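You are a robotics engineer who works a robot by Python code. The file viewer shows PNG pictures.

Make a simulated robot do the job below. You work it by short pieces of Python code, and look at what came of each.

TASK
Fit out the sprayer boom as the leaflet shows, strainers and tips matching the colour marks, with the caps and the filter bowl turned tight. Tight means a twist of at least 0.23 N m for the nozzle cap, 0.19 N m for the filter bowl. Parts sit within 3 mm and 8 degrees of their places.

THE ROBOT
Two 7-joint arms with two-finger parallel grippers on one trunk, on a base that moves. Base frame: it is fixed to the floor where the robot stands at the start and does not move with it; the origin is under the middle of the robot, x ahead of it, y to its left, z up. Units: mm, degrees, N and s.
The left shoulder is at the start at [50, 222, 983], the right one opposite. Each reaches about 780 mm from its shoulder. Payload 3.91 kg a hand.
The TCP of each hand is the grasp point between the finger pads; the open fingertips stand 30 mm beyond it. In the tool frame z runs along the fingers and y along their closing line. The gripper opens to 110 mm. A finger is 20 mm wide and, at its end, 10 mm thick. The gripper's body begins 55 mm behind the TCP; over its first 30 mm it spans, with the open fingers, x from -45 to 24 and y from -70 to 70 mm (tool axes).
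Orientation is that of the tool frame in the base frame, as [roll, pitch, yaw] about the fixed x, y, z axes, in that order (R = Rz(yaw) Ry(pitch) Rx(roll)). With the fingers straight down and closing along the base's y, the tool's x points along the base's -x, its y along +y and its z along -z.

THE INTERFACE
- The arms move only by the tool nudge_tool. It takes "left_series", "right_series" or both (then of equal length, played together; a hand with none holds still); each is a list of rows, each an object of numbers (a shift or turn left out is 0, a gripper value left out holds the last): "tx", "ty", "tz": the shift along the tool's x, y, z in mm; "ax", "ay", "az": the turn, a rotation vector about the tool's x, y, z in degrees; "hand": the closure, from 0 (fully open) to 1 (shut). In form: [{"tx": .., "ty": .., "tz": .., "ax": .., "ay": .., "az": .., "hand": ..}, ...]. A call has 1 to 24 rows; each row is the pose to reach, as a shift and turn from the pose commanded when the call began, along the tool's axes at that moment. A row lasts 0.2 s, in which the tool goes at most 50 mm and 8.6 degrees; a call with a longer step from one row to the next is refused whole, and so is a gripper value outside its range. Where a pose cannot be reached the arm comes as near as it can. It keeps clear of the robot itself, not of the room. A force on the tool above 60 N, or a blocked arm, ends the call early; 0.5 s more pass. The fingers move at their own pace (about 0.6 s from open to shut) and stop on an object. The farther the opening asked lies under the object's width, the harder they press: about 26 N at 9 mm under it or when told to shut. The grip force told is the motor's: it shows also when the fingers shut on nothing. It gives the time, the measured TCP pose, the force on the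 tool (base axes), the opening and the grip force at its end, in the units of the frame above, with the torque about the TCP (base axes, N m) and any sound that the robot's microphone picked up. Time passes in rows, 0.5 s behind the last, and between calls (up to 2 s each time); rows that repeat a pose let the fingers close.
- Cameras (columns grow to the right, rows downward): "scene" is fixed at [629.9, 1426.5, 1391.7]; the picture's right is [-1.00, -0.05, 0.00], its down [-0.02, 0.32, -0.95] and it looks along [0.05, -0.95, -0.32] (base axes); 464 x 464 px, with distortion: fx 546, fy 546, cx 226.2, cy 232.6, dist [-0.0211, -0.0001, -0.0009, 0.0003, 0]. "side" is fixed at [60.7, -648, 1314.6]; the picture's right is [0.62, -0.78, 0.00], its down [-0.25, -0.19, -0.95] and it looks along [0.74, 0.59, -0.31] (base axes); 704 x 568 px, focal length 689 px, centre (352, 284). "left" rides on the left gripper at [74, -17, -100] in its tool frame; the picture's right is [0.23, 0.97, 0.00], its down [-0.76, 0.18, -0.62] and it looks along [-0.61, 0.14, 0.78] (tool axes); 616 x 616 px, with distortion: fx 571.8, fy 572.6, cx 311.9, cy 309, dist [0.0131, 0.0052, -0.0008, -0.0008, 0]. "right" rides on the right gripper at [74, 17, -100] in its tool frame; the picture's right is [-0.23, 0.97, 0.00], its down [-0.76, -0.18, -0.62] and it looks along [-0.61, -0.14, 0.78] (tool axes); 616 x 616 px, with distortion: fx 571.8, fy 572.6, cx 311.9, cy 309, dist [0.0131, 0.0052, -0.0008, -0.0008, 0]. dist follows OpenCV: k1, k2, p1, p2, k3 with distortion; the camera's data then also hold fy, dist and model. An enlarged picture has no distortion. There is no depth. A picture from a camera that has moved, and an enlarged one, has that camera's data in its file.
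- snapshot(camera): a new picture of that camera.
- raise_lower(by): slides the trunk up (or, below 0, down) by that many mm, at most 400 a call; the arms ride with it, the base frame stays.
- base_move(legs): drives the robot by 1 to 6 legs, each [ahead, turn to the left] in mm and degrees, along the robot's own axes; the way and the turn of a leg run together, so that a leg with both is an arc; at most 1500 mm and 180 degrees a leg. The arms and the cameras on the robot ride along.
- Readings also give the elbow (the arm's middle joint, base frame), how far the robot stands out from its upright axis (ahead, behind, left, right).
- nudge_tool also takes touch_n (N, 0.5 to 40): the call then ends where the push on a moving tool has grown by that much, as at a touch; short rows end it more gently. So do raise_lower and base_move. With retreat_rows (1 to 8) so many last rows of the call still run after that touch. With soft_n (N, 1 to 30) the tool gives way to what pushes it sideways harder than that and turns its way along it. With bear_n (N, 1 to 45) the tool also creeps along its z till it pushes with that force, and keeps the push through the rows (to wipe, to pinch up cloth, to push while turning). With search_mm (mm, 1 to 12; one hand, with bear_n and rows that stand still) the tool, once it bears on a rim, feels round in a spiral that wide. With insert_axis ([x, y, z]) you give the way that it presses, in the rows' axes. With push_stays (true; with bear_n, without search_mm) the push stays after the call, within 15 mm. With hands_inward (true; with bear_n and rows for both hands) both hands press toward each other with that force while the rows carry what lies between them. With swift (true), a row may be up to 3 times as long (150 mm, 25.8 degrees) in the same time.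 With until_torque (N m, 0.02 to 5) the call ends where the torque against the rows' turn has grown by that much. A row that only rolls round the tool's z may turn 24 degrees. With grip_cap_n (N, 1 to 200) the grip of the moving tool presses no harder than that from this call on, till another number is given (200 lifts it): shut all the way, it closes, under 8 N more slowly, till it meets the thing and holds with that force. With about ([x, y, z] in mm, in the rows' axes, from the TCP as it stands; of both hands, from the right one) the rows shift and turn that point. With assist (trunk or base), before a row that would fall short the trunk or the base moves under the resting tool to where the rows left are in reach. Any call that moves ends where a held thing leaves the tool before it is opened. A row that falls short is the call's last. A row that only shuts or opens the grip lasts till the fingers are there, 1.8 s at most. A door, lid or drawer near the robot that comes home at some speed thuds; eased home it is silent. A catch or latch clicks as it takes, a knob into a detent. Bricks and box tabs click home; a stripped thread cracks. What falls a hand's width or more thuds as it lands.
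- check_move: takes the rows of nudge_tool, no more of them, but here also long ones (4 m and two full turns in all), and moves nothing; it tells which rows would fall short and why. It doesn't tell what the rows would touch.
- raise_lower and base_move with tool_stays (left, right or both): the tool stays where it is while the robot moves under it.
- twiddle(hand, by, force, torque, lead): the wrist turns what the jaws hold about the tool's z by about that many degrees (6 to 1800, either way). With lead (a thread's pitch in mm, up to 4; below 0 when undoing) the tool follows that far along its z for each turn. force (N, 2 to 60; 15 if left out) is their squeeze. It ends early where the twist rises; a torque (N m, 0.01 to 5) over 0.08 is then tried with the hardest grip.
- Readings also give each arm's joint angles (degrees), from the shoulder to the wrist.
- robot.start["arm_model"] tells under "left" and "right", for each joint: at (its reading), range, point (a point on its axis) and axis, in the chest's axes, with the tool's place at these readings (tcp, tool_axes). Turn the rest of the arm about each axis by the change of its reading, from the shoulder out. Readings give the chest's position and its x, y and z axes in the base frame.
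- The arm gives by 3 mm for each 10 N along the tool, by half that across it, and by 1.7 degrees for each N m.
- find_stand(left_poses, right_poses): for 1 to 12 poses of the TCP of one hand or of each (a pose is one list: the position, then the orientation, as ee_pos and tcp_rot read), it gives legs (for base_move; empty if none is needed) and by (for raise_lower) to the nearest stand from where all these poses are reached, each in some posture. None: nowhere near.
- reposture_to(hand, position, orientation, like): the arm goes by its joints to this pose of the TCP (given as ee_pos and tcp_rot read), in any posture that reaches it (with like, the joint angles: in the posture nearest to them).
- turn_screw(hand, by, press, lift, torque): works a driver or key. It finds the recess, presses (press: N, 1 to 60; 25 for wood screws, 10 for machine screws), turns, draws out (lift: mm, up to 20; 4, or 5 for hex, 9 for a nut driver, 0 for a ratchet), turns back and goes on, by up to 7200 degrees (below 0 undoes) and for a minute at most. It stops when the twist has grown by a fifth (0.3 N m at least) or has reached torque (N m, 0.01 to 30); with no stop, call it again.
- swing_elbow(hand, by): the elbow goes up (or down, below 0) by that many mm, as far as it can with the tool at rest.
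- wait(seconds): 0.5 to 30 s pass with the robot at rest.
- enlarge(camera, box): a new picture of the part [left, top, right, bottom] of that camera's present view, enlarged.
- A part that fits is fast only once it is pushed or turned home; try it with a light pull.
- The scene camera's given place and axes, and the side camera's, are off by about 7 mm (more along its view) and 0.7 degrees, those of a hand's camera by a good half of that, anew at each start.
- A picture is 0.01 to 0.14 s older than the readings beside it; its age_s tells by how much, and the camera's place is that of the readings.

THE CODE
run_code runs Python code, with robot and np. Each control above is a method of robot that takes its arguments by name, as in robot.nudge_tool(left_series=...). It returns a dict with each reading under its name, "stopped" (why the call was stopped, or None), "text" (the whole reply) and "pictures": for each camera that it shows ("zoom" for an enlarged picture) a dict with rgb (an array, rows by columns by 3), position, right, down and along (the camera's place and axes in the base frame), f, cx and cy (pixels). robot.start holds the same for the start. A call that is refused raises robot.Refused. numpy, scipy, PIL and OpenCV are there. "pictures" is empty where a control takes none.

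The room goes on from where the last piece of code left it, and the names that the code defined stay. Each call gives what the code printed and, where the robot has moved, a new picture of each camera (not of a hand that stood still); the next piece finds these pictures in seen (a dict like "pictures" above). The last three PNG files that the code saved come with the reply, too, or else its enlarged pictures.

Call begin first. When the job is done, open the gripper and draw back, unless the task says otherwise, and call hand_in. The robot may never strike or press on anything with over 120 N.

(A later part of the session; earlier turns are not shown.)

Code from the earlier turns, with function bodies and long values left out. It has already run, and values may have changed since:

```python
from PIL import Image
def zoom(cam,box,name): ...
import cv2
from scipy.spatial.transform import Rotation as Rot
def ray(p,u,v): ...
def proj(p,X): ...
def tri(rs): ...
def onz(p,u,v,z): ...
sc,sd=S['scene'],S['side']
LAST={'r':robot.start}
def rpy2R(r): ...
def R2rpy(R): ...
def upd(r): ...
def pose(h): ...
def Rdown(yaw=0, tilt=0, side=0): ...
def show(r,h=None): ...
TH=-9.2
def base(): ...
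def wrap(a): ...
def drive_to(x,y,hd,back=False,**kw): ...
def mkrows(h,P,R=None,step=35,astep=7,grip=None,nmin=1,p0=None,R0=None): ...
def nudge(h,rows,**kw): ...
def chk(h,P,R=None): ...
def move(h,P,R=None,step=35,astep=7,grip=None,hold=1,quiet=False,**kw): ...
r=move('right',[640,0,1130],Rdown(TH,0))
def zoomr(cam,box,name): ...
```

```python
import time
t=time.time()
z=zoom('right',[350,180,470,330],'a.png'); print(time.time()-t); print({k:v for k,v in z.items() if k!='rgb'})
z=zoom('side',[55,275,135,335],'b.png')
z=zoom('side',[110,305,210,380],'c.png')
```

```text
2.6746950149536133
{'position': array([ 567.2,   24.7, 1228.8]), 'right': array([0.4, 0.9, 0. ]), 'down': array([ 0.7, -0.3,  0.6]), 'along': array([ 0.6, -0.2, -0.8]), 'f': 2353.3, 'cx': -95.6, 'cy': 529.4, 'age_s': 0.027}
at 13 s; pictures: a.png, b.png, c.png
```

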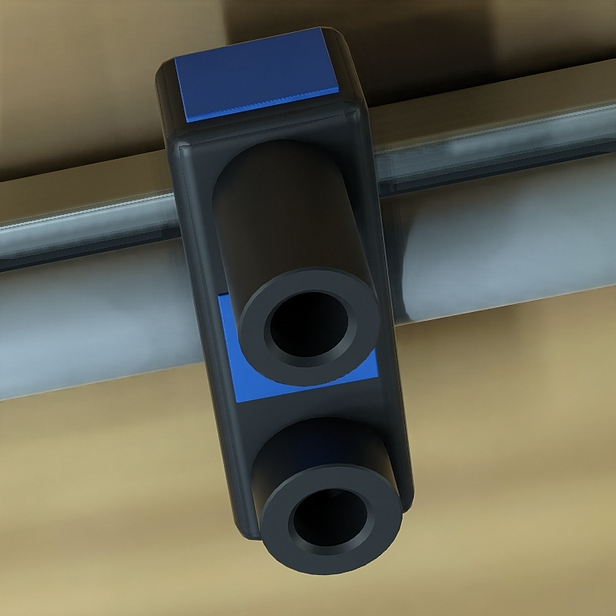

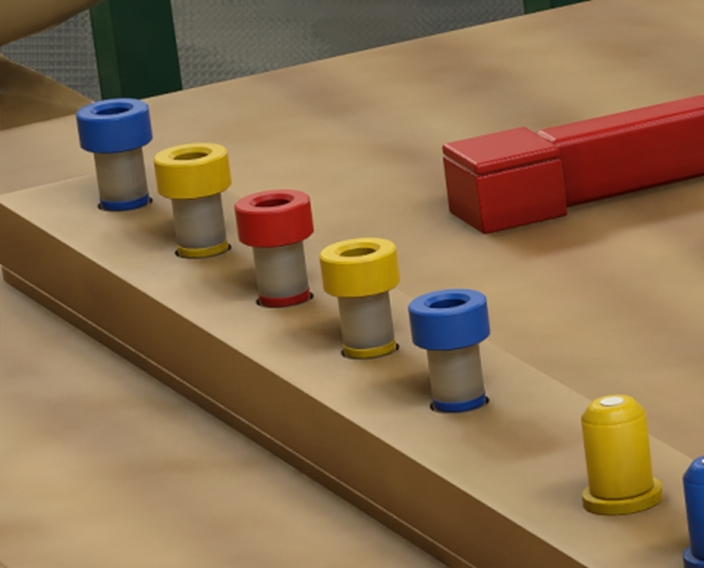

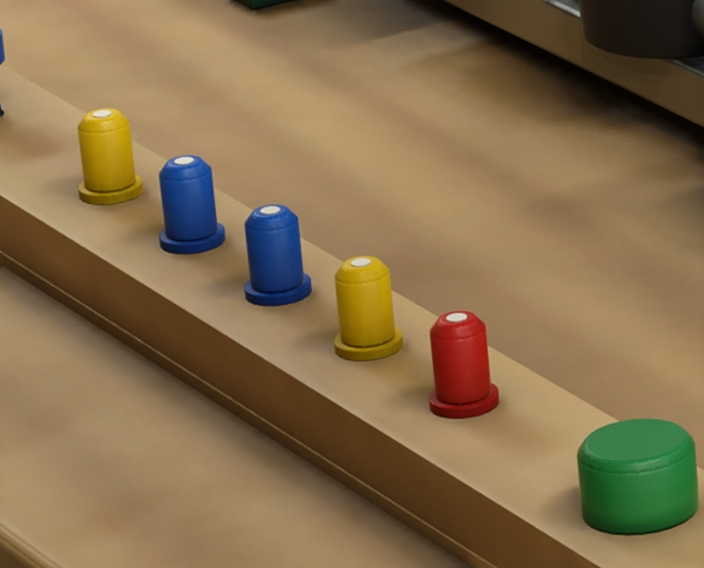

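```python
CAMP={'left':np.array([74,-17,-100.]),'right':np.array([74,17,-100.])}
CAMA={'left':np.array([-0.61,0.14,0.78]),'right':np.array([-0.61,-0.14,0.78])}
def lookpose(h,T,D,R):
    a=CAMA[h]/np.linalg.norm(CAMA[h])
    return np.array(T,float)-R@(CAMP[h]+a*D)
def snap(cam):
    r=robot.snapshot(camera=cam); p=dict(r['pictures'][cam]); p['cam']=cam
    if cam in CAMP: p['tool']=pose(cam)
    return p
VIEWS={'left':[],'right':[]}
r=robot.snapshot(camera='right'); print(r.keys()); np.set_printoptions(precision=4); print({k:v for k,v in r['pictures']['right'].items() if k!='rgb'}); np.set_printoptions(precision=1)
print(tri([ray(seen['right'],409,259),ray(sd,296,317)]), tri([ray(seen['right'],415,305),ray(sd,324,323)]))
plan=[(0,0,0,260),(35,0,0,260),(70,0,0,260),(35,-20,0,260),(0,-25,0,260),(-30,-20,0,260),(-40,0,0,260),(-20,15,0,300),(15,15,15,300),(10,0,-20,300),(0,-10,0,340)]
T=[735,40,925]
for yw,ti,si,D in plan:
    R=Rdown(TH+yw,ti,si); P=lookpose('right',T,D,R)
    print(yw,ti,si,P,chk('right',P,R)['text'])
```

```text
dict_keys(['stopped', 'text', 'taken', 'pictures'])
{'position': array([ 567.2,   24.7, 1228.8]), 'right': array([0.3761, 0.9265, 0.0009]), 'down': array([ 0.7244, -0.2946,  0.6233]), 'along': array([ 0.5778, -0.2339, -0.782 ]), 'f': 571.8, 'cx': 311.9, 'cy': 309.0, 'fy': 572.6, 'dist': array([ 0.0131,  0.0052, -0.0008, -0.0008,  0.    ]), 'model': 'radial', 'age_s': 0.027}
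(array([759.1,   8.4, 949.1]), [1.5038885130641388, 1.5038885130644017]) (array([813. ,   0.4, 925. ]), [1.5408863845404244, 1.540886384540642])
0 0 0 [ 654.6   72.7 1027.8] every row is in reach
35 0 0 [ 650.4   20.6 1027.8] every row is in reach
70 0 0 [ 676.8  -24.4 1027.8] right hand would fall short: row 8, 9, 10 (row 8: joint 7 at its end (1 is at the shoulder); short by 8.0 mm and 5.0 degrees; another posture of the arm reaches the last pose; with assist the robot looks for a place from which the rows are in reach)
35 -20 0 [ 686.6   38.2 1050.5] every row is in reach
0 -25 0 [ 705.3   64.5 1053.9] every row is in reach
-30 -20 0 [ 712.9   83.1 1050.5] every row is in reach
-40 0 0 [ 694.4  116.7 1027.8] every row is in reach
-20 15 0 [ 625.   130.1 1026.2] every row is in reach
15 15 15 [ 596.3   15.3 1028.1] every row is in reach
10 0 -20 [ 625.1  107.8 1042.4] every row is in reach
0 -10 0 [ 638.5   86.6 1110.8] every row is in reach
at 13 s; pictures: scene, side
```

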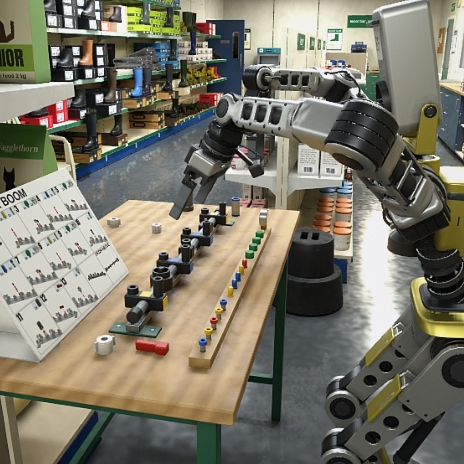

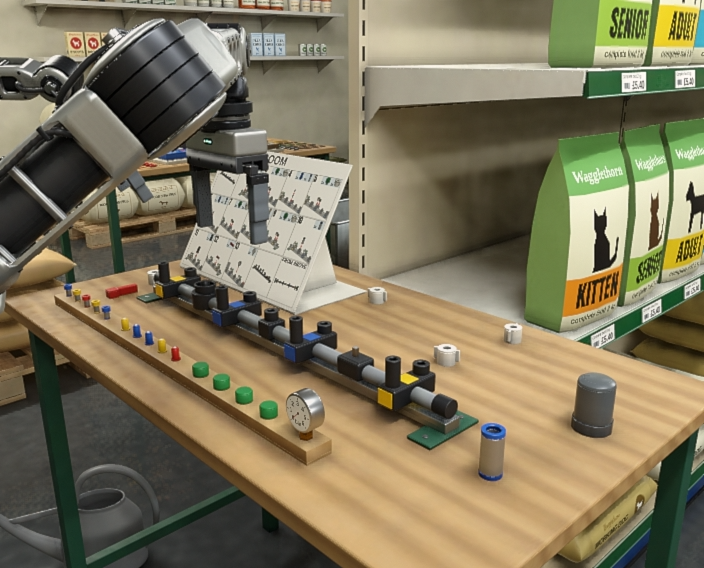

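```python
plan=[(0,0,0,260),(35,0,0,260),(35,-20,0,260),(0,-25,0,260),(-30,-20,0,260),(-45,0,0,260),(-85,-10,0,260),(-45,10,0,330),(-20,15,0,300),(15,15,15,300),(10,0,-20,300),(0,-10,0,360)]
T=[765,20,940]
for yw,ti,si,D in plan:
    R=Rdown(TH+yw,ti,si); P=lookpose('right',T,D,R)
    c=chk('right',P,R)
    if not c.get('every row is in reach') and 'every row is in reach'!=c['text']:
        print('skip',yw,ti,si,c['text']); continue
    r=move('right',P,R,hold=3)
    if r['stopped']: break
    upd(robot.wait(seconds=0.5))
    VIEWS['right'].append(snap('right'))
def mosaic(ims,name,n=4,s=308):
    ims=[cv2.resize(i,(s,s),interpolation=cv2.INTER_AREA) for i in ims]
    while len(ims)%n: ims.append(np.zeros_like(ims[0]))
    Image.fromarray(np.vstack([np.hstack(ims[i:i+n]) for i in range(0,len(ims),n)])).save(name)
mosaic([v['rgb'] for v in VIEWS['right']],'a.png')
```

```text
right at [ 686.2   53.8 1045. ] err [-1.6 -1.1 -2.2] 0.1 F [0.2, -0.8, -0.1] w 110.1 stop None
right at [ 679.1    0.9 1042.2] err [ 1.3 -0.3  0.6] 0.5 F [-0.4, -0.2, 0.7] w 110.1 stop None
right at [ 718.7   19.9 1067.1] err [-2.1 -1.7 -1.6] 0.6 F [-0.1, -0.6, -0.2] w 110.1 stop None
right at [ 733.    43.3 1069.9] err [ 2.3  1.2 -1. ] 0.5 F [0.5, -0.2, -0.3] w 110.1 stop None
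right at [ 744.2   64.5 1065.6] err [-1.3 -1.4 -0.1] 0.4 F [-0.3, 0.1, -0.9] w 110.1 stop None
right at [ 730.8   98.7 1040.2] err [0.5 1.3 2.6] 0.3 F [0.2, -0.6, -1.0] w 110.1 stop None
right at [ 788.8   84.7 1057.5] err [ 0.3 -0.8 -1.6] 0.6 F [-0.7, 0.3, 0.3] w 110.1 stop None
right at [ 700.8  159.2 1073.6] err [-1.4  1.7 -0.7] 0.5 F [0.1, -0.6, 0.4] w 110.1 stop None
right at [ 655.   111.3 1041.2] err [ 0.  -1.2  0. ] 0.2 F [0.2, 0.6, -0.7] w 110.1 stop None
right at [ 626.4   -3.9 1044.5] err [-0.1 -0.8 -1.4] 0.5 F [0.4, 0.5, 0.0] w 110.1 stop None
right at [ 653.9   85.6 1056.2] err [1.2 2.2 1.2] 0.4 F [-0.2, -0.4, 0.4] w 110.1 stop None
right at [ 658.2   71.6 1142.9] err [ 1.6 -0.7  0.4] 0.2 F [-0.2, 0.2, 0.5] w 110.1 stop None
at 39 s; pictures: scene, right, side, a.png
```

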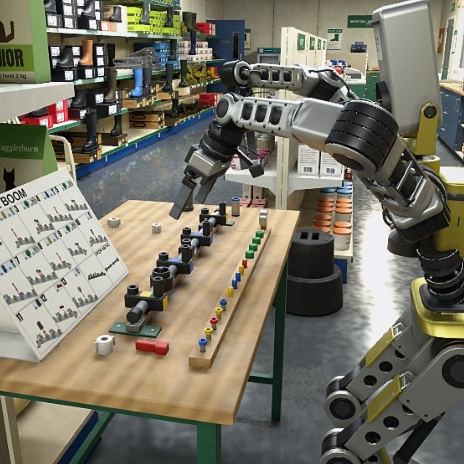

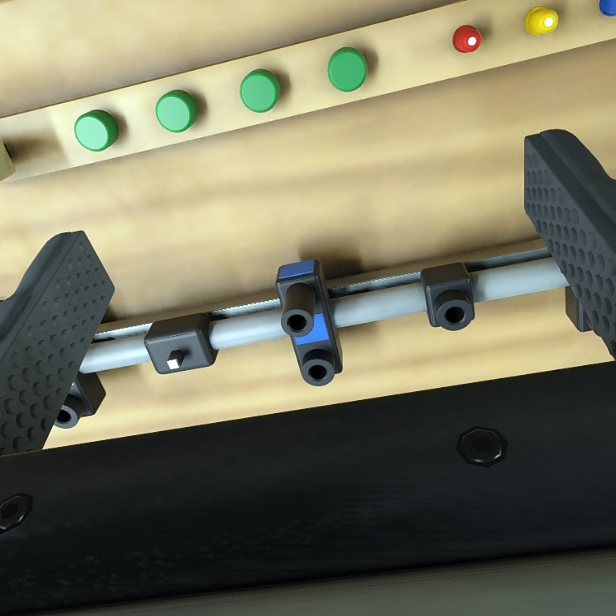

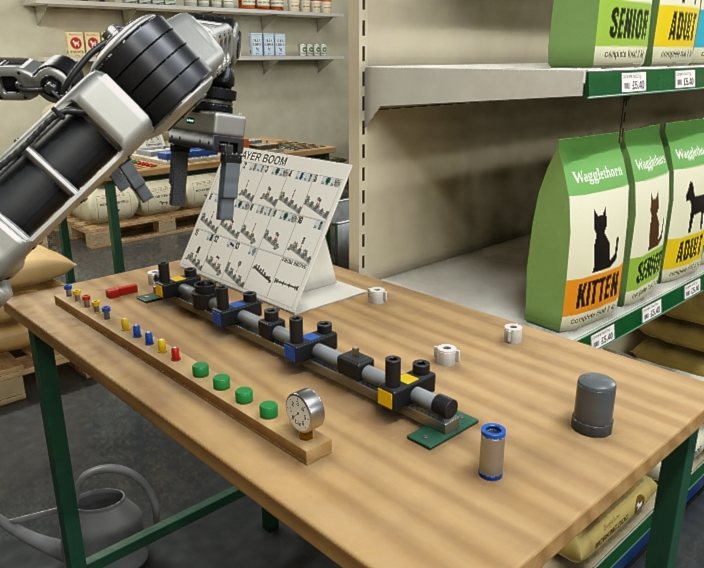

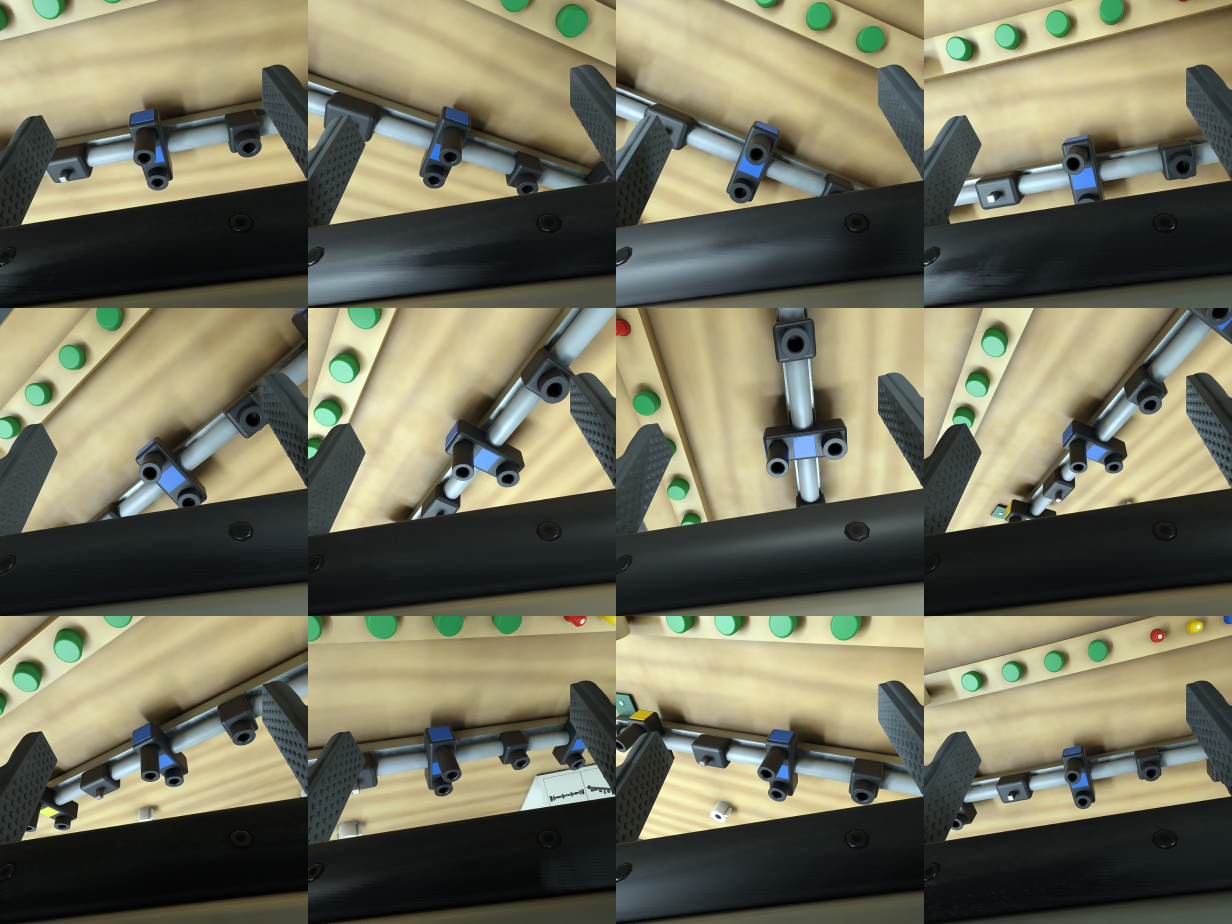

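```python
from scipy.ndimage import map_coordinates, gaussian_filter
from scipy.optimize import least_squares
CAL={'left':np.zeros(6),'right':np.zeros(6)}
def cal(p,c=None):
    if c is None: c=CAL.get(p.get('cam'),np.zeros(6))
    A=np.stack([p['right'],p['down'],p['along']],1).astype(float)
    U,_,Vt=np.linalg.svd(A);A=U@Vt
    q=dict(p); q['position']=np.array(p['position'])+A@c[:3]
    B=A@Rot.from_rotvec(c[3:],degrees=True).as_matrix()
    q['right'],q['down'],q['along']=B.T; q['cam']=None
    return q
def rect(p,X,half=15,res=10):
    # top view on plane z=X[2]; image right = -y, image up = +x
    n=int(2*half*res); g=(np.arange(n)+0.5)/res-half
    yy,xx=np.meshgrid(-g,-g)
    pts=np.stack([X[0]+xx.ravel(),X[1]+yy.ravel(),np.full(n*n,X[2])],1)
    uv=proj(p,pts).astype(np.float32).reshape(n,n,2)
    return cv2.remap(p['rgb'],uv[...,0],uv[...,1],cv2.INTER_CUBIC)
def gray(p):
    return p['rgb'].astype(float).mean(2)
def fitc(p,X,r,sign=1,search=5,img=None,dr=1.0,amask=None):
    # horizontal circle about X; sign=+1: brighter outside
    g=gray(p) if img is None else img
    X=np.array(X,float); th=np.linspace(0,2*np.pi,48,endpoint=False)
    if amask is not None: th=th[amask(th)]
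    cs=np.stack([np.cos(th),np.sin(th),0*th],1)
    def samp(P):
        uv=proj(p,P.reshape(-1,3)); return map_coordinates(g,[uv[:,1],uv[:,0]],order=3 if len(uv)<0 else 1,mode='nearest').reshape(P.shape[:-1])
    if search>0:
        o=np.arange(-search,search+.01,.4); O=np.stack(np.meshgrid(o,o,[0]),-1).reshape(-1,3)
        a=samp(X+O[:,None]+cs*(r+.6));b=samp(X+O[:,None]+cs*(r-.6))
        sc_=np.sort(sign*(a-b)/(a+b+20),1)[:,:int(len(th)*.8)].mean(1)
        X=X+O[np.argmax(sc_)]
    for it in range(3):
        rr=np.arange(r-dr-.5,r+dr+.5,.05)
        v=samp(X+cs[:,None]*rr[None,:,None]); v=gaussian_filter(v,(0,4)); d=sign*np.gradient(v,axis=1)
        d[:,:10]=-1e9;d[:,-10:]=-1e9
        k=d.argmax(1); w=d.max(1); E=X[:2]+cs[:,:2]*rr[k][:,None]
        s=least_squares(lambda c:np.linalg.norm(E-c[:2],axis=1)-c[2],[X[0],X[1],r],loss='soft_l1',f_scale=.1)
        X=np.array([s.x[0],s.x[1],X[2]]); r=s.x[2]
    return X,r,float(np.median(abs(s.fun))),float(np.median(w)*20)
V=VIEWS['right']
FE={'T3':tri([ray(V[-1],297,322),ray(V[6],2*(778-616),2*(467-308))])[0],'S3':tri([ray(V[-1],317,372),ray(V[6],2*(835-616),2*(448-308))])[0],'G':tri([ray(V[-1],454,316),ray(V[6],2*(795-616),2*(344-308))])[0]}
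print(FE)
def observe(V,FE,r=4.5,name='a.png',search=5):
    obs=[];ims=[]
    for n,X in FE.items():
        for i,v in enumerate(V):
            p=cal(v); uv=proj(p,X)[0]
            im=np.zeros((100,100,3),np.uint8)
            if 15<uv[0]<600 and 15<uv[1]<600:
                C,rr,e,w=fitc(p,X,r,search=search)
                im=rect(p,C,12.5,4).copy(); im=np.clip(im*1.8,0,255).astype(np.uint8)
                ok=e<0.12 and w>8 and abs(rr-r)<0.6
                cv2.circle(im,(49*8+4,49*8+4),int(rr*4*8),(0,255,0) if ok else (255,0,0),1,cv2.LINE_AA,3)
                if ok: obs.append((i,n,proj(p,C)[0],rr))
            ims.append(im)
    mosaic(ims,name,n=len(V),s=100); return obs
obs=observe(V,FE); print([(o[0],o[1],round(o[3],2)) for o in obs])
```

```text
{'T3': array([767.1,   8.7, 937.5]), 'S3': array([823.5,  -0.6, 912.3]), 'G': array([810.5, 104.2, 918.3])}
[]
at 39 s; pictures: a.png
```

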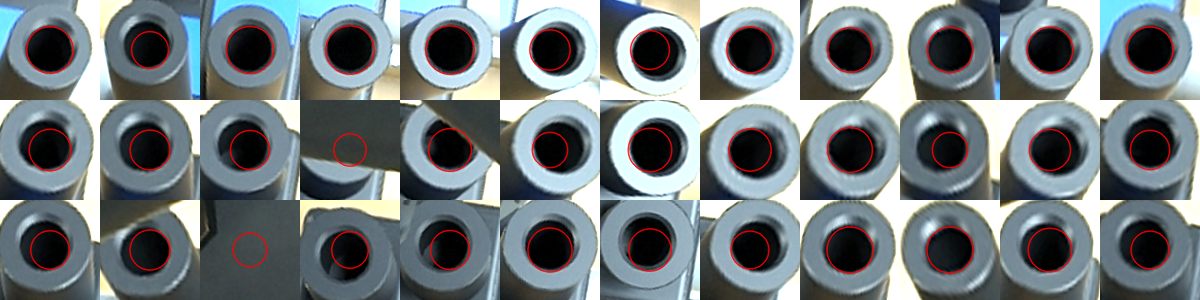

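```python
def sampRGB(p,img,P):
    uv=proj(p,P.reshape(-1,3)).astype(np.float32).reshape(-1,1,2)
    out=np.stack([map_coordinates(img[...,c],[uv[:,0,1],uv[:,0,0]],order=1,mode='nearest') for c in range(img.shape[2])],-1)
    return out.reshape(P.shape[:-1]+(img.shape[2],))
def fitring(p,X,circ,search=5,dr=0.6,n=60,amask=None,img=None):
    # circ: list of (dz,r); unsigned edges. returns centre, radii, residual
    if img is None: img=np.log(p['rgb'].astype(float)+25)
    X=np.array(X,float); th=np.linspace(0,2*np.pi,n,endpoint=False)
    if amask is not None: th=th[amask(th)]
    cs=np.stack([np.cos(th),np.sin(th),0*th],1)
    if search>0:
      for srch,st in ((search,.5),(.6,.15)):
        o=np.arange(-srch,srch+.01,st); O=np.stack(np.meshgrid(o,o,[0]),-1).reshape(-1,3); tot=0
        for dz,r in circ:
            c=X+[0,0,dz]+O[:,None]
            d=np.linalg.norm(sampRGB(p,img,c+cs*(r+.4))-sampRGB(p,img,c+cs*(r-.4)),axis=-1)
            tot=tot+np.sqrt(np.minimum(d,.8)).mean(1)
        X=X+O[np.argmax(tot)]
    rs=[r for _,r in circ]
    for it in range(2):
        Es=[];Ws=[]
        for (dz,_),r in zip(circ,rs):
            rr=np.arange(r-dr-.5,r+dr+.5,.05)
            v=sampRGB(p,p['rgb'].astype(float),X+[0,0,dz]+cs[:,None]*rr[None,:,None]); v=gaussian_filter(v,(0,3,0)); d=np.linalg.norm(np.gradient(v,axis=1),axis=-1)
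            d[:,:10]=0;d[:,-10:]=0
            k=d.argmax(1); w=d.max(1)*20; w=np.clip(w/40,0,1)*((k>10)&(k<len(rr)-11))
            Es.append(X[:2]+cs[:,:2]*rr[k][:,None]);Ws.append(w)
        f=lambda c:np.concatenate([(np.linalg.norm(E-c[:2],axis=1)-c[2+j])*W for j,(E,W) in enumerate(zip(Es,Ws))]+[0.3*(c[2:]-np.array([r for _,r in circ]))])
        s=least_squares(f,[X[0],X[1]]+list(rs),loss='soft_l1',f_scale=.07)
        X=np.array([s.x[0],s.x[1],X[2]]); rs=s.x[2:]
    W=np.concatenate(Ws); res=abs(s.fun[:len(W)])/np.maximum(W,1e-3)
    q=float(np.mean((W>.25)&(res<.2)))
    return X,rs,q
ims=[]
for n in FE:
    for i in (0,5,6,10):
        p=cal(V[i]); C,rs,q=fitring(p,FE[n],[(0,6.9),(0,10.2 if n=='T3' else 11.3)],dr=.8); print(n,i,C,np.round(rs,2).tolist(),q)
        im=np.clip(rect(p,C,15,10)*1.5,0,255).astype(np.uint8)
        for r_ in rs: cv2.circle(im,(int(149.5*8),)*2,int(r_*80),(0,255,0),1,cv2.LINE_AA,3)
        ims.append(im)
mosaic(ims,'a.png',4,300)
```

```text
T3 0 [770.4   7.  937.5] [6.81, 10.58] 0.6166666666666667
T3 5 [766.2   7.4 937.5] [6.78, 10.44] 0.8666666666666667
T3 6 [765.8   9.6 937.5] [6.85, 10.44] 0.825
T3 10 [771.5   5.3 937.5] [6.73, 10.36] 0.5333333333333333
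S3 0 [827.2  -2.5 912.3] [6.76, 12.05] 0.3333333333333333
S3 5 [822.9  -2.5 912.3] [7.24, 12.0] 0.7083333333333334
S3 6 [822.5   0.3 912.3] [7.3, 11.93] 0.5833333333333334
S3 10 [828.6  -4.2 912.3] [6.79, 12.02] 0.3416666666666667
G 0 [812.1 102.9 918.3] [7.17, 11.83] 0.5083333333333333
G 5 [808.6 103.9 918.3] [6.96, 11.74] 0.6083333333333333
G 6 [810.2 106.5 918.3] [7.31, 11.66] 0.8166666666666667
G 10 [812.6 102.3 918.3] [7.28, 11.82] 0.55
at 39 s; pictures: a.png
```

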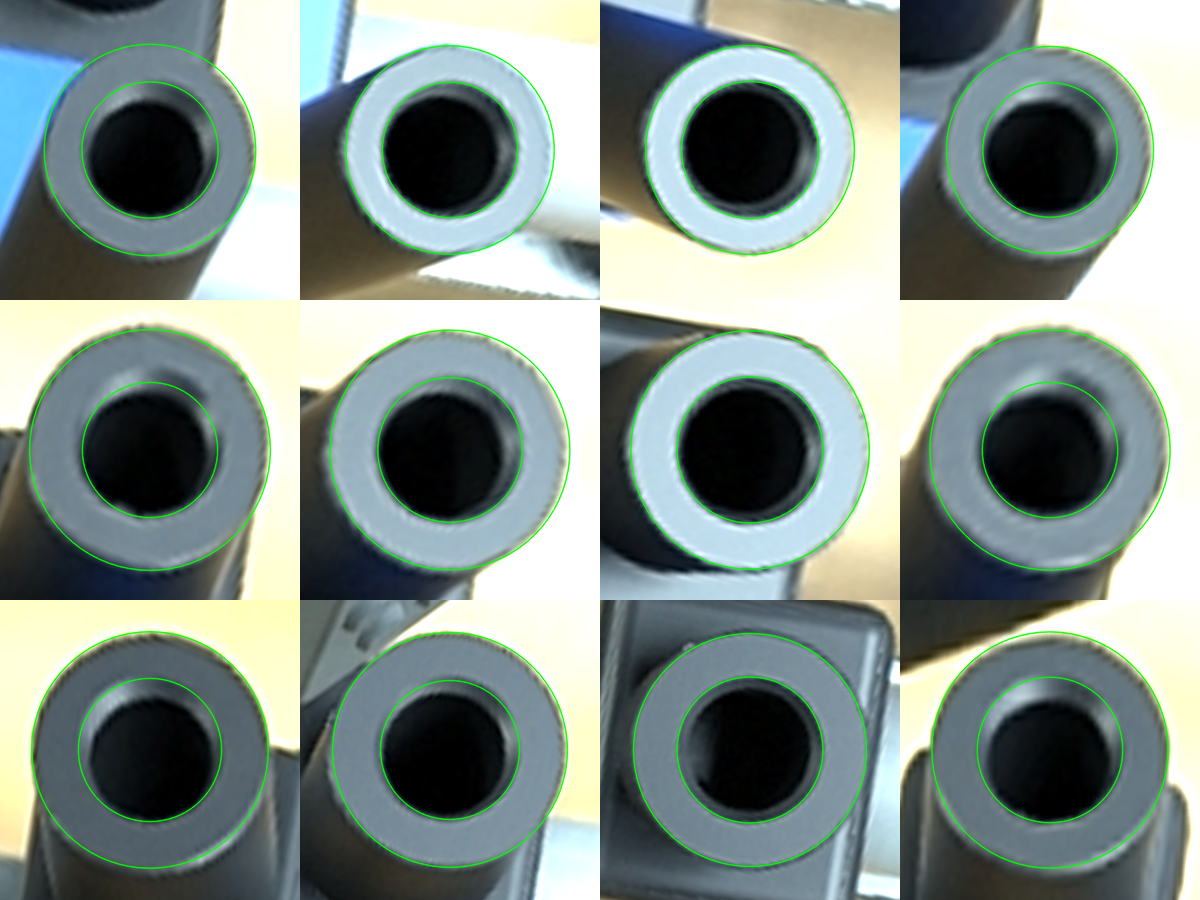

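```python
move('right',[560,-120,1130],Rdown(TH))
plan=[(0,0,0,300),(0,0,0,250),(30,0,0,260),(30,-20,0,260),(0,-25,0,260),(-30,-20,0,260),(-45,0,0,260),(-85,-10,0,260),(-45,10,0,330),(-20,15,0,300),(15,15,15,300),(10,0,-20,300),(0,-10,0,360)]
T=[790,225,940]
for yw,ti,si,D in plan:
    R=Rdown(TH+yw,ti,si); P=lookpose('left',T,D,R)
    c=chk('left',P,R)
    if 'every row is in reach'!=c['text']:
        print('skip',yw,ti,si,c['text']); continue
    r=move('left',P,R,hold=3)
    if r['stopped']: break
    upd(robot.wait(seconds=0.5))
    VIEWS['left'].append(snap('left'))
mosaic([v['rgb'] for v in VIEWS['left']],'a.png')
```

```text
right at [ 561.7 -122.2 1131.7] err [-1.7  2.2 -1.7] 0.3 F [0.0, -0.2, -0.5] w 110.1 stop None
skip 0 0 0 left hand would fall short: row 5, 6 (row 5: joint 2 at its end (1 is at the shoulder); short by 26.0 mm and 4.0 degrees; another posture of the arm reaches the last pose; with assist the robot looks for a place from which the rows are in reach)
skip 0 0 0 left hand would fall short: row 5, 6 (row 5: joint 1, 2 at its end (1 is at the shoulder); short by 28.0 mm and 4.0 degrees; another posture of the arm reaches the last pose; with assist the robot looks for a place from which the rows are in reach)
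skip 30 0 0 left hand would fall short: row 4, 5, 6, 7 (row 4: joint 1, 2 at its end (1 is at the shoulder); short by 9.0 mm and 2.0 degrees; another posture of the arm reaches the last pose; with assist the robot looks for a place from which the rows are in reach)
skip 30 -20 0 left hand would fall short: row 5, 6, 7, 8, 9 (row 5: joint 1, 2 at its end (1 is at the shoulder); short by 17.0 mm and 5.0 degrees; another posture of the arm reaches the last pose; with assist the robot looks for a place from which the rows are in reach)
skip 0 -25 0 left hand would fall short: row 4, 5, 6, 7, 8 (row 4: joint 1, 2 at its end (1 is at the shoulder); short by 9.0 mm and 3.0 degrees; another posture of the arm reaches the last pose; with assist the robot looks for a place from which the rows are in reach)
skip -30 -20 0 left hand would fall short: row 5, 6, 7, 8 (row 5: joint 1, 2 at its end (1 is at the shoulder); short by 16.0 mm and 5.0 degrees; another posture of the arm reaches the last pose; with assist the robot looks for a place from which the rows are in reach)
skip -45 0 0 left hand would fall short: row 7 (row 7: joint 1, 2 at its end (1 is at the shoulder); short by 7.0 mm and 2.0 degrees; another posture of the arm reaches the last pose; with assist the robot looks for a place from which the rows are in reach)
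skip -85 -10 0 left hand would fall short: row 7, 8, 9, 10, 11, 12, 13 (row 7: joint 1, 7 at its end (1 is at the shoulder); short by 11.0 mm and 8.0 degrees; another posture of the arm reaches the last pose; with assist the robot looks for a place from which the rows are in reach)
left at [ 677.9  328.5 1072.2] err [-0.9  3.3  0.7] 0.4 F [-0.1, -0.2, 0.3] w 110.2 stop None
left at [ 653.6  272.8 1039.7] err [ 2.  -1.3  1.5] 0.3 F [0.0, 0.8, -0.3] w 110.2 stop None
skip 15 15 15 left hand would fall short: row 2, 3, 4, 5, 6 (row 2: joint 1, 2 at its end (1 is at the shoulder); short by 17.0 mm and 6.0 degrees; another posture of the arm reaches the last pose; with assist the robot looks for a place from which the rows are in reach)
left at [ 682.8  243.2 1076.5] err [-2.1  2.6 -2. ] 0.3 F [-0.1, -0.4, 0.2] w 110.2 stop None
skip 0 -10 0 left hand would fall short: row 2, 3, 4 (row 2: joint 2 at its end (1 is at the shoulder); short by 18.0 mm and 6.0 degrees; another posture of the arm reaches the last pose; with assist the robot looks for a place from which the rows are in reach)
at 48 s; pictures: scene, right, left, side, a.png
```

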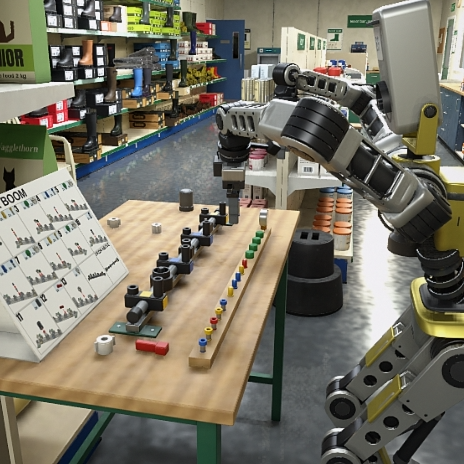

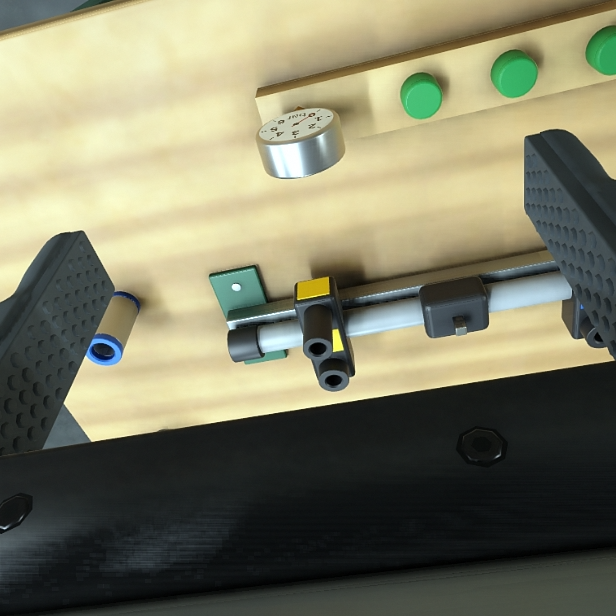

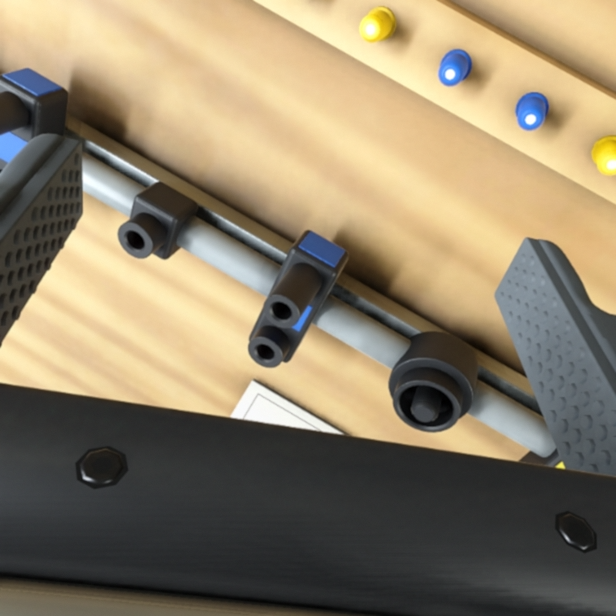

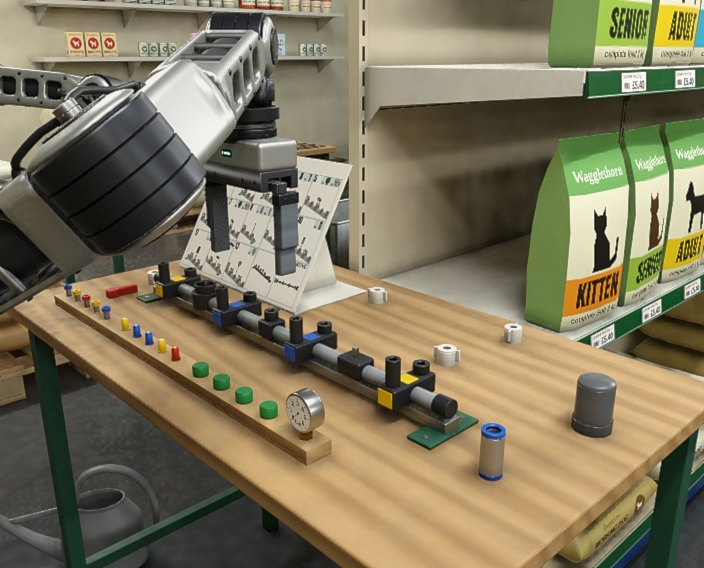

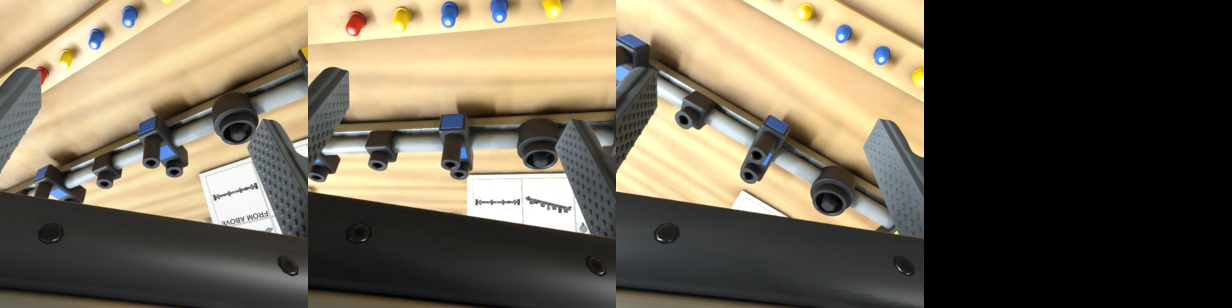

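```python
AM=robot.start['arm_model']
def fk(h,q,pts=False):
    m=AM[h]; R=np.eye(3); t=np.zeros(3); P=[]
    for i in range(7):
        a=np.array(m['axis'][i]);a=a/np.linalg.norm(a); p=np.array(m['point'][i])
        P.append(R@p+t)
        Ri=Rot.from_rotvec(a*np.radians(q[i]-m['at'][i])).as_matrix()
        t=t+R@(p-Ri@p); R=R@Ri
    T=R@np.array(m['tcp'])+t; Rt=R@np.array(m['tool_axes']).T
    return (T,Rt,np.array(P)) if pts else (T,Rt)
def chest():
    r=LAST['r']; return np.array(r['chest position']),np.array(r['chest axes']).T
for h in ('left','right'):
    c,A=chest(); T,Rt=fk(h,LAST['r'][h+'_joint angles']); print(h,LAST['r'][h+'_joint angles'],c+A@T,pose(h)[0],R2rpy(A@Rt),LAST['r'][h+'_tcp_rot'])
def ik(h,P,R,q0,ch=None,w=0.02):
    c,A=ch or chest(); Pc=A.T@(np.array(P)-c); Rc=A.T@R
    lo,hi=np.array(AM[h]['range']).T
    def f(q):
        T,Rt=fk(h,q); m=np.maximum(0,20-np.minimum(q-lo,hi-q))
        return np.r_[T-Pc,Rot.from_matrix(Rt@Rc.T).as_rotvec()*200,w*m*3,w*0.1*(q-q0)]
    s=least_squares(f,np.clip(q0,lo+1,hi-1),bounds=(lo,hi))
    return s.x,float(np.linalg.norm(s.fun[:6]))
def iks(h,P,R,n=30,ch=None):
    lo,hi=np.array(AM[h]['range']).T; out=[]; rng=np.random.default_rng(0)
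    for i in range(n):
        q,e=ik(h,P,R,rng.uniform(lo,hi),ch)
        if e<1: out.append(q)
    c,A=ch or chest()
    out.sort(key=lambda q:-np.minimum(q-lo,hi-q).min())
    return [(q,np.minimum(q-lo,hi-q).min(),c+A@fk(h,q,True)[2][3]) for q in out]
for q in iks('left',[720,330,1080],Rdown(TH))[:14]: print(q)
print(LAST['r']['trunk travel left (down, up)'],chest())
```

```text
left [-47.3, 144.7, 63.3, 100.9, -47.8, 67.1, -116.7] [ 683.4  243.7 1076.7] [ 682.8  243.4 1076.6] [-160.    -0.  -179.4] [-160.1, -0.1, -179.5]
right [148.3, 58.6, -120.2, 104.7, -57.3, 104.0, -137.5] [ 560.3 -121.6 1132.1] [ 561.6 -122.2 1131.7] [179.9  -0.3 170.8] [180.0, -0.3, 170.8]
(array([ 123.5,   38. , -105.6,   91.9,  -63.9,   95.1, -128.8]), np.float64(19.88067055478723), array([ 563.1,  569.9, 1235.4]))
(array([ 123.5,   38. , -105.5,   91.9,  -63.9,   95.2, -128.8]), np.float64(19.82784674219775), array([ 563.2,  570. , 1235.2]))
(array([ 123.4,   38. , -105.5,   91.9,  116. ,  -95.2,   51.2]), np.float64(19.80367093736342), array([ 563.2,  570.1, 1235. ]))
(array([ 123.2,   38.1, -105.1,   91.9,  115.9,  -95.4,   51.3]), np.float64(19.62394624586392), array([ 563.6,  570.2, 1234.2]))
(array([ 123.2,   38.1, -105.1,   91.9,  115.8,  -95.4,   51.3]), np.float64(19.596281200935465), array([ 563.7,  570.3, 1234. ]))
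(array([ 123.1,   38.1, -105. ,   91.9,  115.8,  -95.4,   51.3]), np.float64(19.582866928985155), array([ 563.7,  570.3, 1234. ]))
(array([-51.5, 143.4,  67.3,  91.9, 120. , -91.3,  49.2]), np.float64(3.6232776028516867), array([ 554.4,  566.1, 1253.1]))
(array([ -51.5,  143.4,   67.3,   91.9,  -59.9,   91.3, -130.8]), np.float64(3.594089382690413), array([ 554.4,  566. , 1253.1]))
(array([-51.4, 143.4,  67. ,  91.9, 120.2, -91.2,  49.1]), np.float64(3.5641636952851456), array([ 554.1,  565.9, 1253.7]))
(array([ -51.2,  143.5,   66.8,   91.9,  -59.7,   91.1, -131. ]), np.float64(3.4946994501380004), array([ 553.9,  565.7, 1254.2]))
[-345.0, 137.0] (array([ 247.1,  224.8, 1103.7]), array([[ 1. ,  0.2,  0. ],
       [-0.2,  1. ,  0. ],
       [ 0. ,  0. ,  1. ]]))
at 48 s; pictures: none, as the robot has not moved
```

```python
r=upd(robot.raise_lower(by=80))
r=move('left',[600,480,1250],Rdown(TH)); show(r)
sol=[s for s in iks('left',[600,480,1250],Rdown(TH)) if s[0][0]>60 and s[0][5]>0]
print(sol[:3])
try:
    r=upd(robot.reposture_to(hand='left',position=[600,480,1250],orientation=list(R2rpy(Rdown(TH))),like=[float(x) for x in sol[0][0]])); show(r)
except robot.Refused as e: print('refused',e)
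```

```text
left at [ 597.5  480.4 1252.3] err [ 2.5 -0.4 -2.3] 0.3 F [0.0, 0.3, 0.4] w 110.2 stop None
t=51.6 stop=None
 left pos [597.5, 480.4, 1252.3] rot [180.0, 0.2, 171.0] F [0.0, 0.3, 0.4] T [0.03, 0.02, 0.01] w 110.2 g 0.1 q [-18.0, 116.9, 57.2, 109.0, -51.1, 111.9, -135.6]
 right pos [561.5, -121.1, 1211.1] rot [179.9, -0.4, 170.7] F [-0.1, -1.0, 0.5] T [-0.05, 0.0, 0.03] w 110.1 g 0.0 q [149.4, 58.2, -121.7, 104.6, -56.8, 103.5, -137.9]
[(array([ 157.3,   63.7, -117.7,  108.3,  -52.2,  113.3, -134.8]), np.float64(1.6707070483490156), array([ 436.1,  682. , 1314.5]))]
t=58.2 stop=None
 left pos [599.8, 479.0, 1248.8] rot [-179.8, 0.1, 170.8] F [1.2, 0.7, 0.3] T [-0.01, -0.01, -0.03] w 110.2 g 0.1 q [155.8, 64.3, -115.9, 108.9, -52.6, 113.6, -134.1]
 right pos [560.7, -120.2, 1212.2] rot [179.9, -0.3, 170.9] F [-0.5, -0.4, 0.8] T [0.0, 0.03, 0.0] w 110.1 g 0.0 q [149.3, 58.4, -121.7, 104.9, -56.9, 103.3, -137.8]
at 58 s; pictures: scene, right, left, side
```

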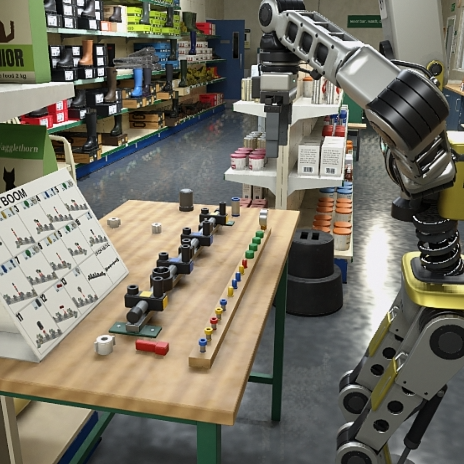

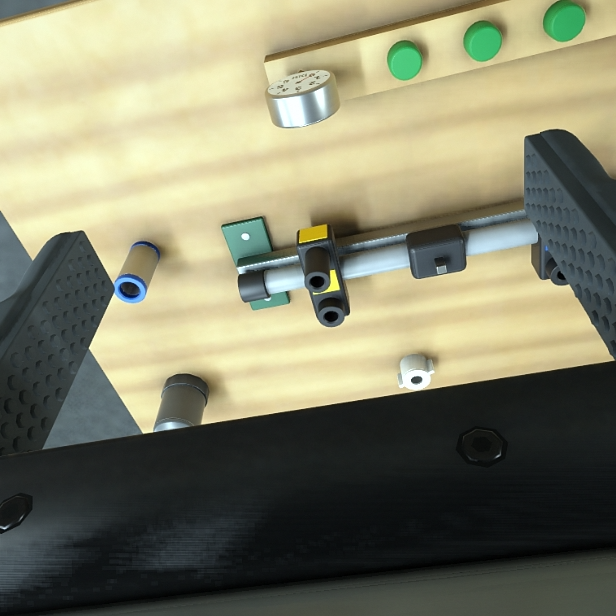

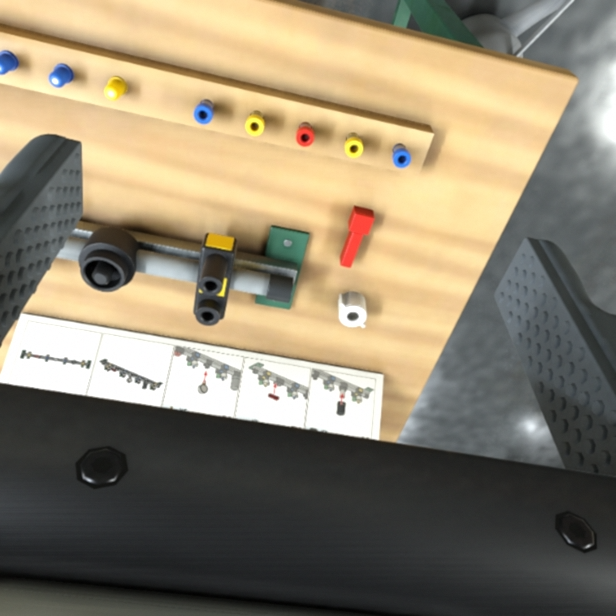

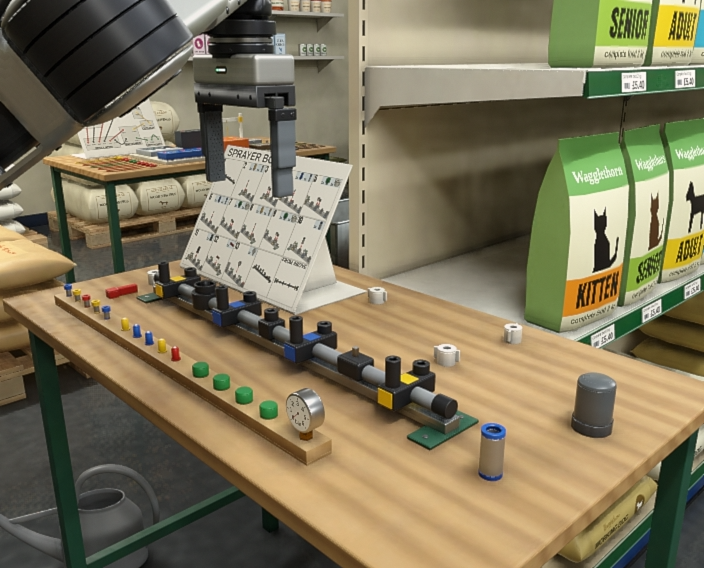

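```python
plan=[(0,0,0,330),(0,0,0,250),(30,0,0,260),(30,-20,0,260),(0,-25,0,260),(-30,-20,0,260),(-45,0,0,260),(-85,-10,0,260),(-45,10,0,330),(15,15,15,300),(0,-10,0,360)]
T=[790,215,940]
for yw,ti,si,D in plan:
    R=Rdown(TH+yw,ti,si); P=lookpose('left',T,D,R)
    c=chk('left',P,R)
    if 'every row is in reach'!=c['text']:
        print('skip',yw,ti,si,c['text']); continue
    r=move('left',P,R,hold=3)
    if r['stopped']: break
    upd(robot.wait(seconds=0.5))
    VIEWS['left'].append(snap('left'))
mosaic([v['rgb'] for v in VIEWS['left']],'a.png'); show(r)
```

```text
left at [ 658.5  208.2 1099. ] err [ 1.2 -1.7 -1.6] 0.4 F [0.3, -0.5, 0.2] w 110.2 stop None
left at [ 710.7  210.6 1035.3] err [-1.1 -0.8 -0.3] 0.4 F [0.5, 0.1, -0.7] w 110.2 stop None
left at [ 718.1  165.8 1041.2] err [-0.3  1.   1.6] 0.3 F [0.3, -0.5, -0.6] w 110.2 stop None
left at [ 757.1  180.7 1066. ] err [-1.7  0.4 -0.5] 0.3 F [-0.5, 0.1, 0.4] w 110.2 stop None
left at [ 752.   203.2 1068.9] err [ 2.1 -2.   0. ] 0.5 F [-0.1, -0.3, -0.1] w 110.2 stop None
left at [ 744.3  228.1 1064.3] err [-0.9 -0.1  1.2] 0.0 F [-0.2, 0.6, -0.7] w 110.2 stop None
left at [ 724.5  269.3 1042.2] err [0.3 3.  0.6] 0.1 F [0.0, 0.1, 0.2] w 110.2 stop None
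skip -85 -10 0 left hand would fall short: row 2, 3, 4, 5, 6 (row 2: joint 7 at its end (1 is at the shoulder); short by 8.0 mm and 6.0 degrees; another posture of the arm reaches the last pose; with assist the robot looks for a place from which the rows are in reach)
left at [ 678.3  321.8 1074.2] err [-1.3 -0.  -1.3] 0.2 F [-0.4, 0.0, 0.1] w 110.2 stop None
left at [ 658.3  143.6 1031.8] err [ 1.2 -1.  -1.2] 0.3 F [0.0, 0.2, 0.7] w 110.2 stop None
left at [ 676.3  201.5 1141. ] err [-2.2 -1.6  2.3] 0.3 F [-0.2, 0.0, 0.4] w 110.2 stop None
t=80.5 stop=None
 left pos [676.3, 201.5, 1141.0] rot [179.9, -9.9, 171.1] F [-0.2, 0.0, 0.4] T [-0.05, 0.0, 0.01] w 110.2 g 0.0 q [119.7, 15.9, -105.1, 80.9, -52.3, 93.9, -118.9]
 right pos [560.9, -120.2, 1212.3] rot [179.9, -0.3, 170.9] F [0.2, -0.5, 0.5] T [-0.01, -0.02, -0.02] w 110.1 g 0.0 q [149.4, 58.3, -121.6, 104.7, -56.8, 103.5, -137.9]
at 81 s; pictures: scene, left, side, a.png
```

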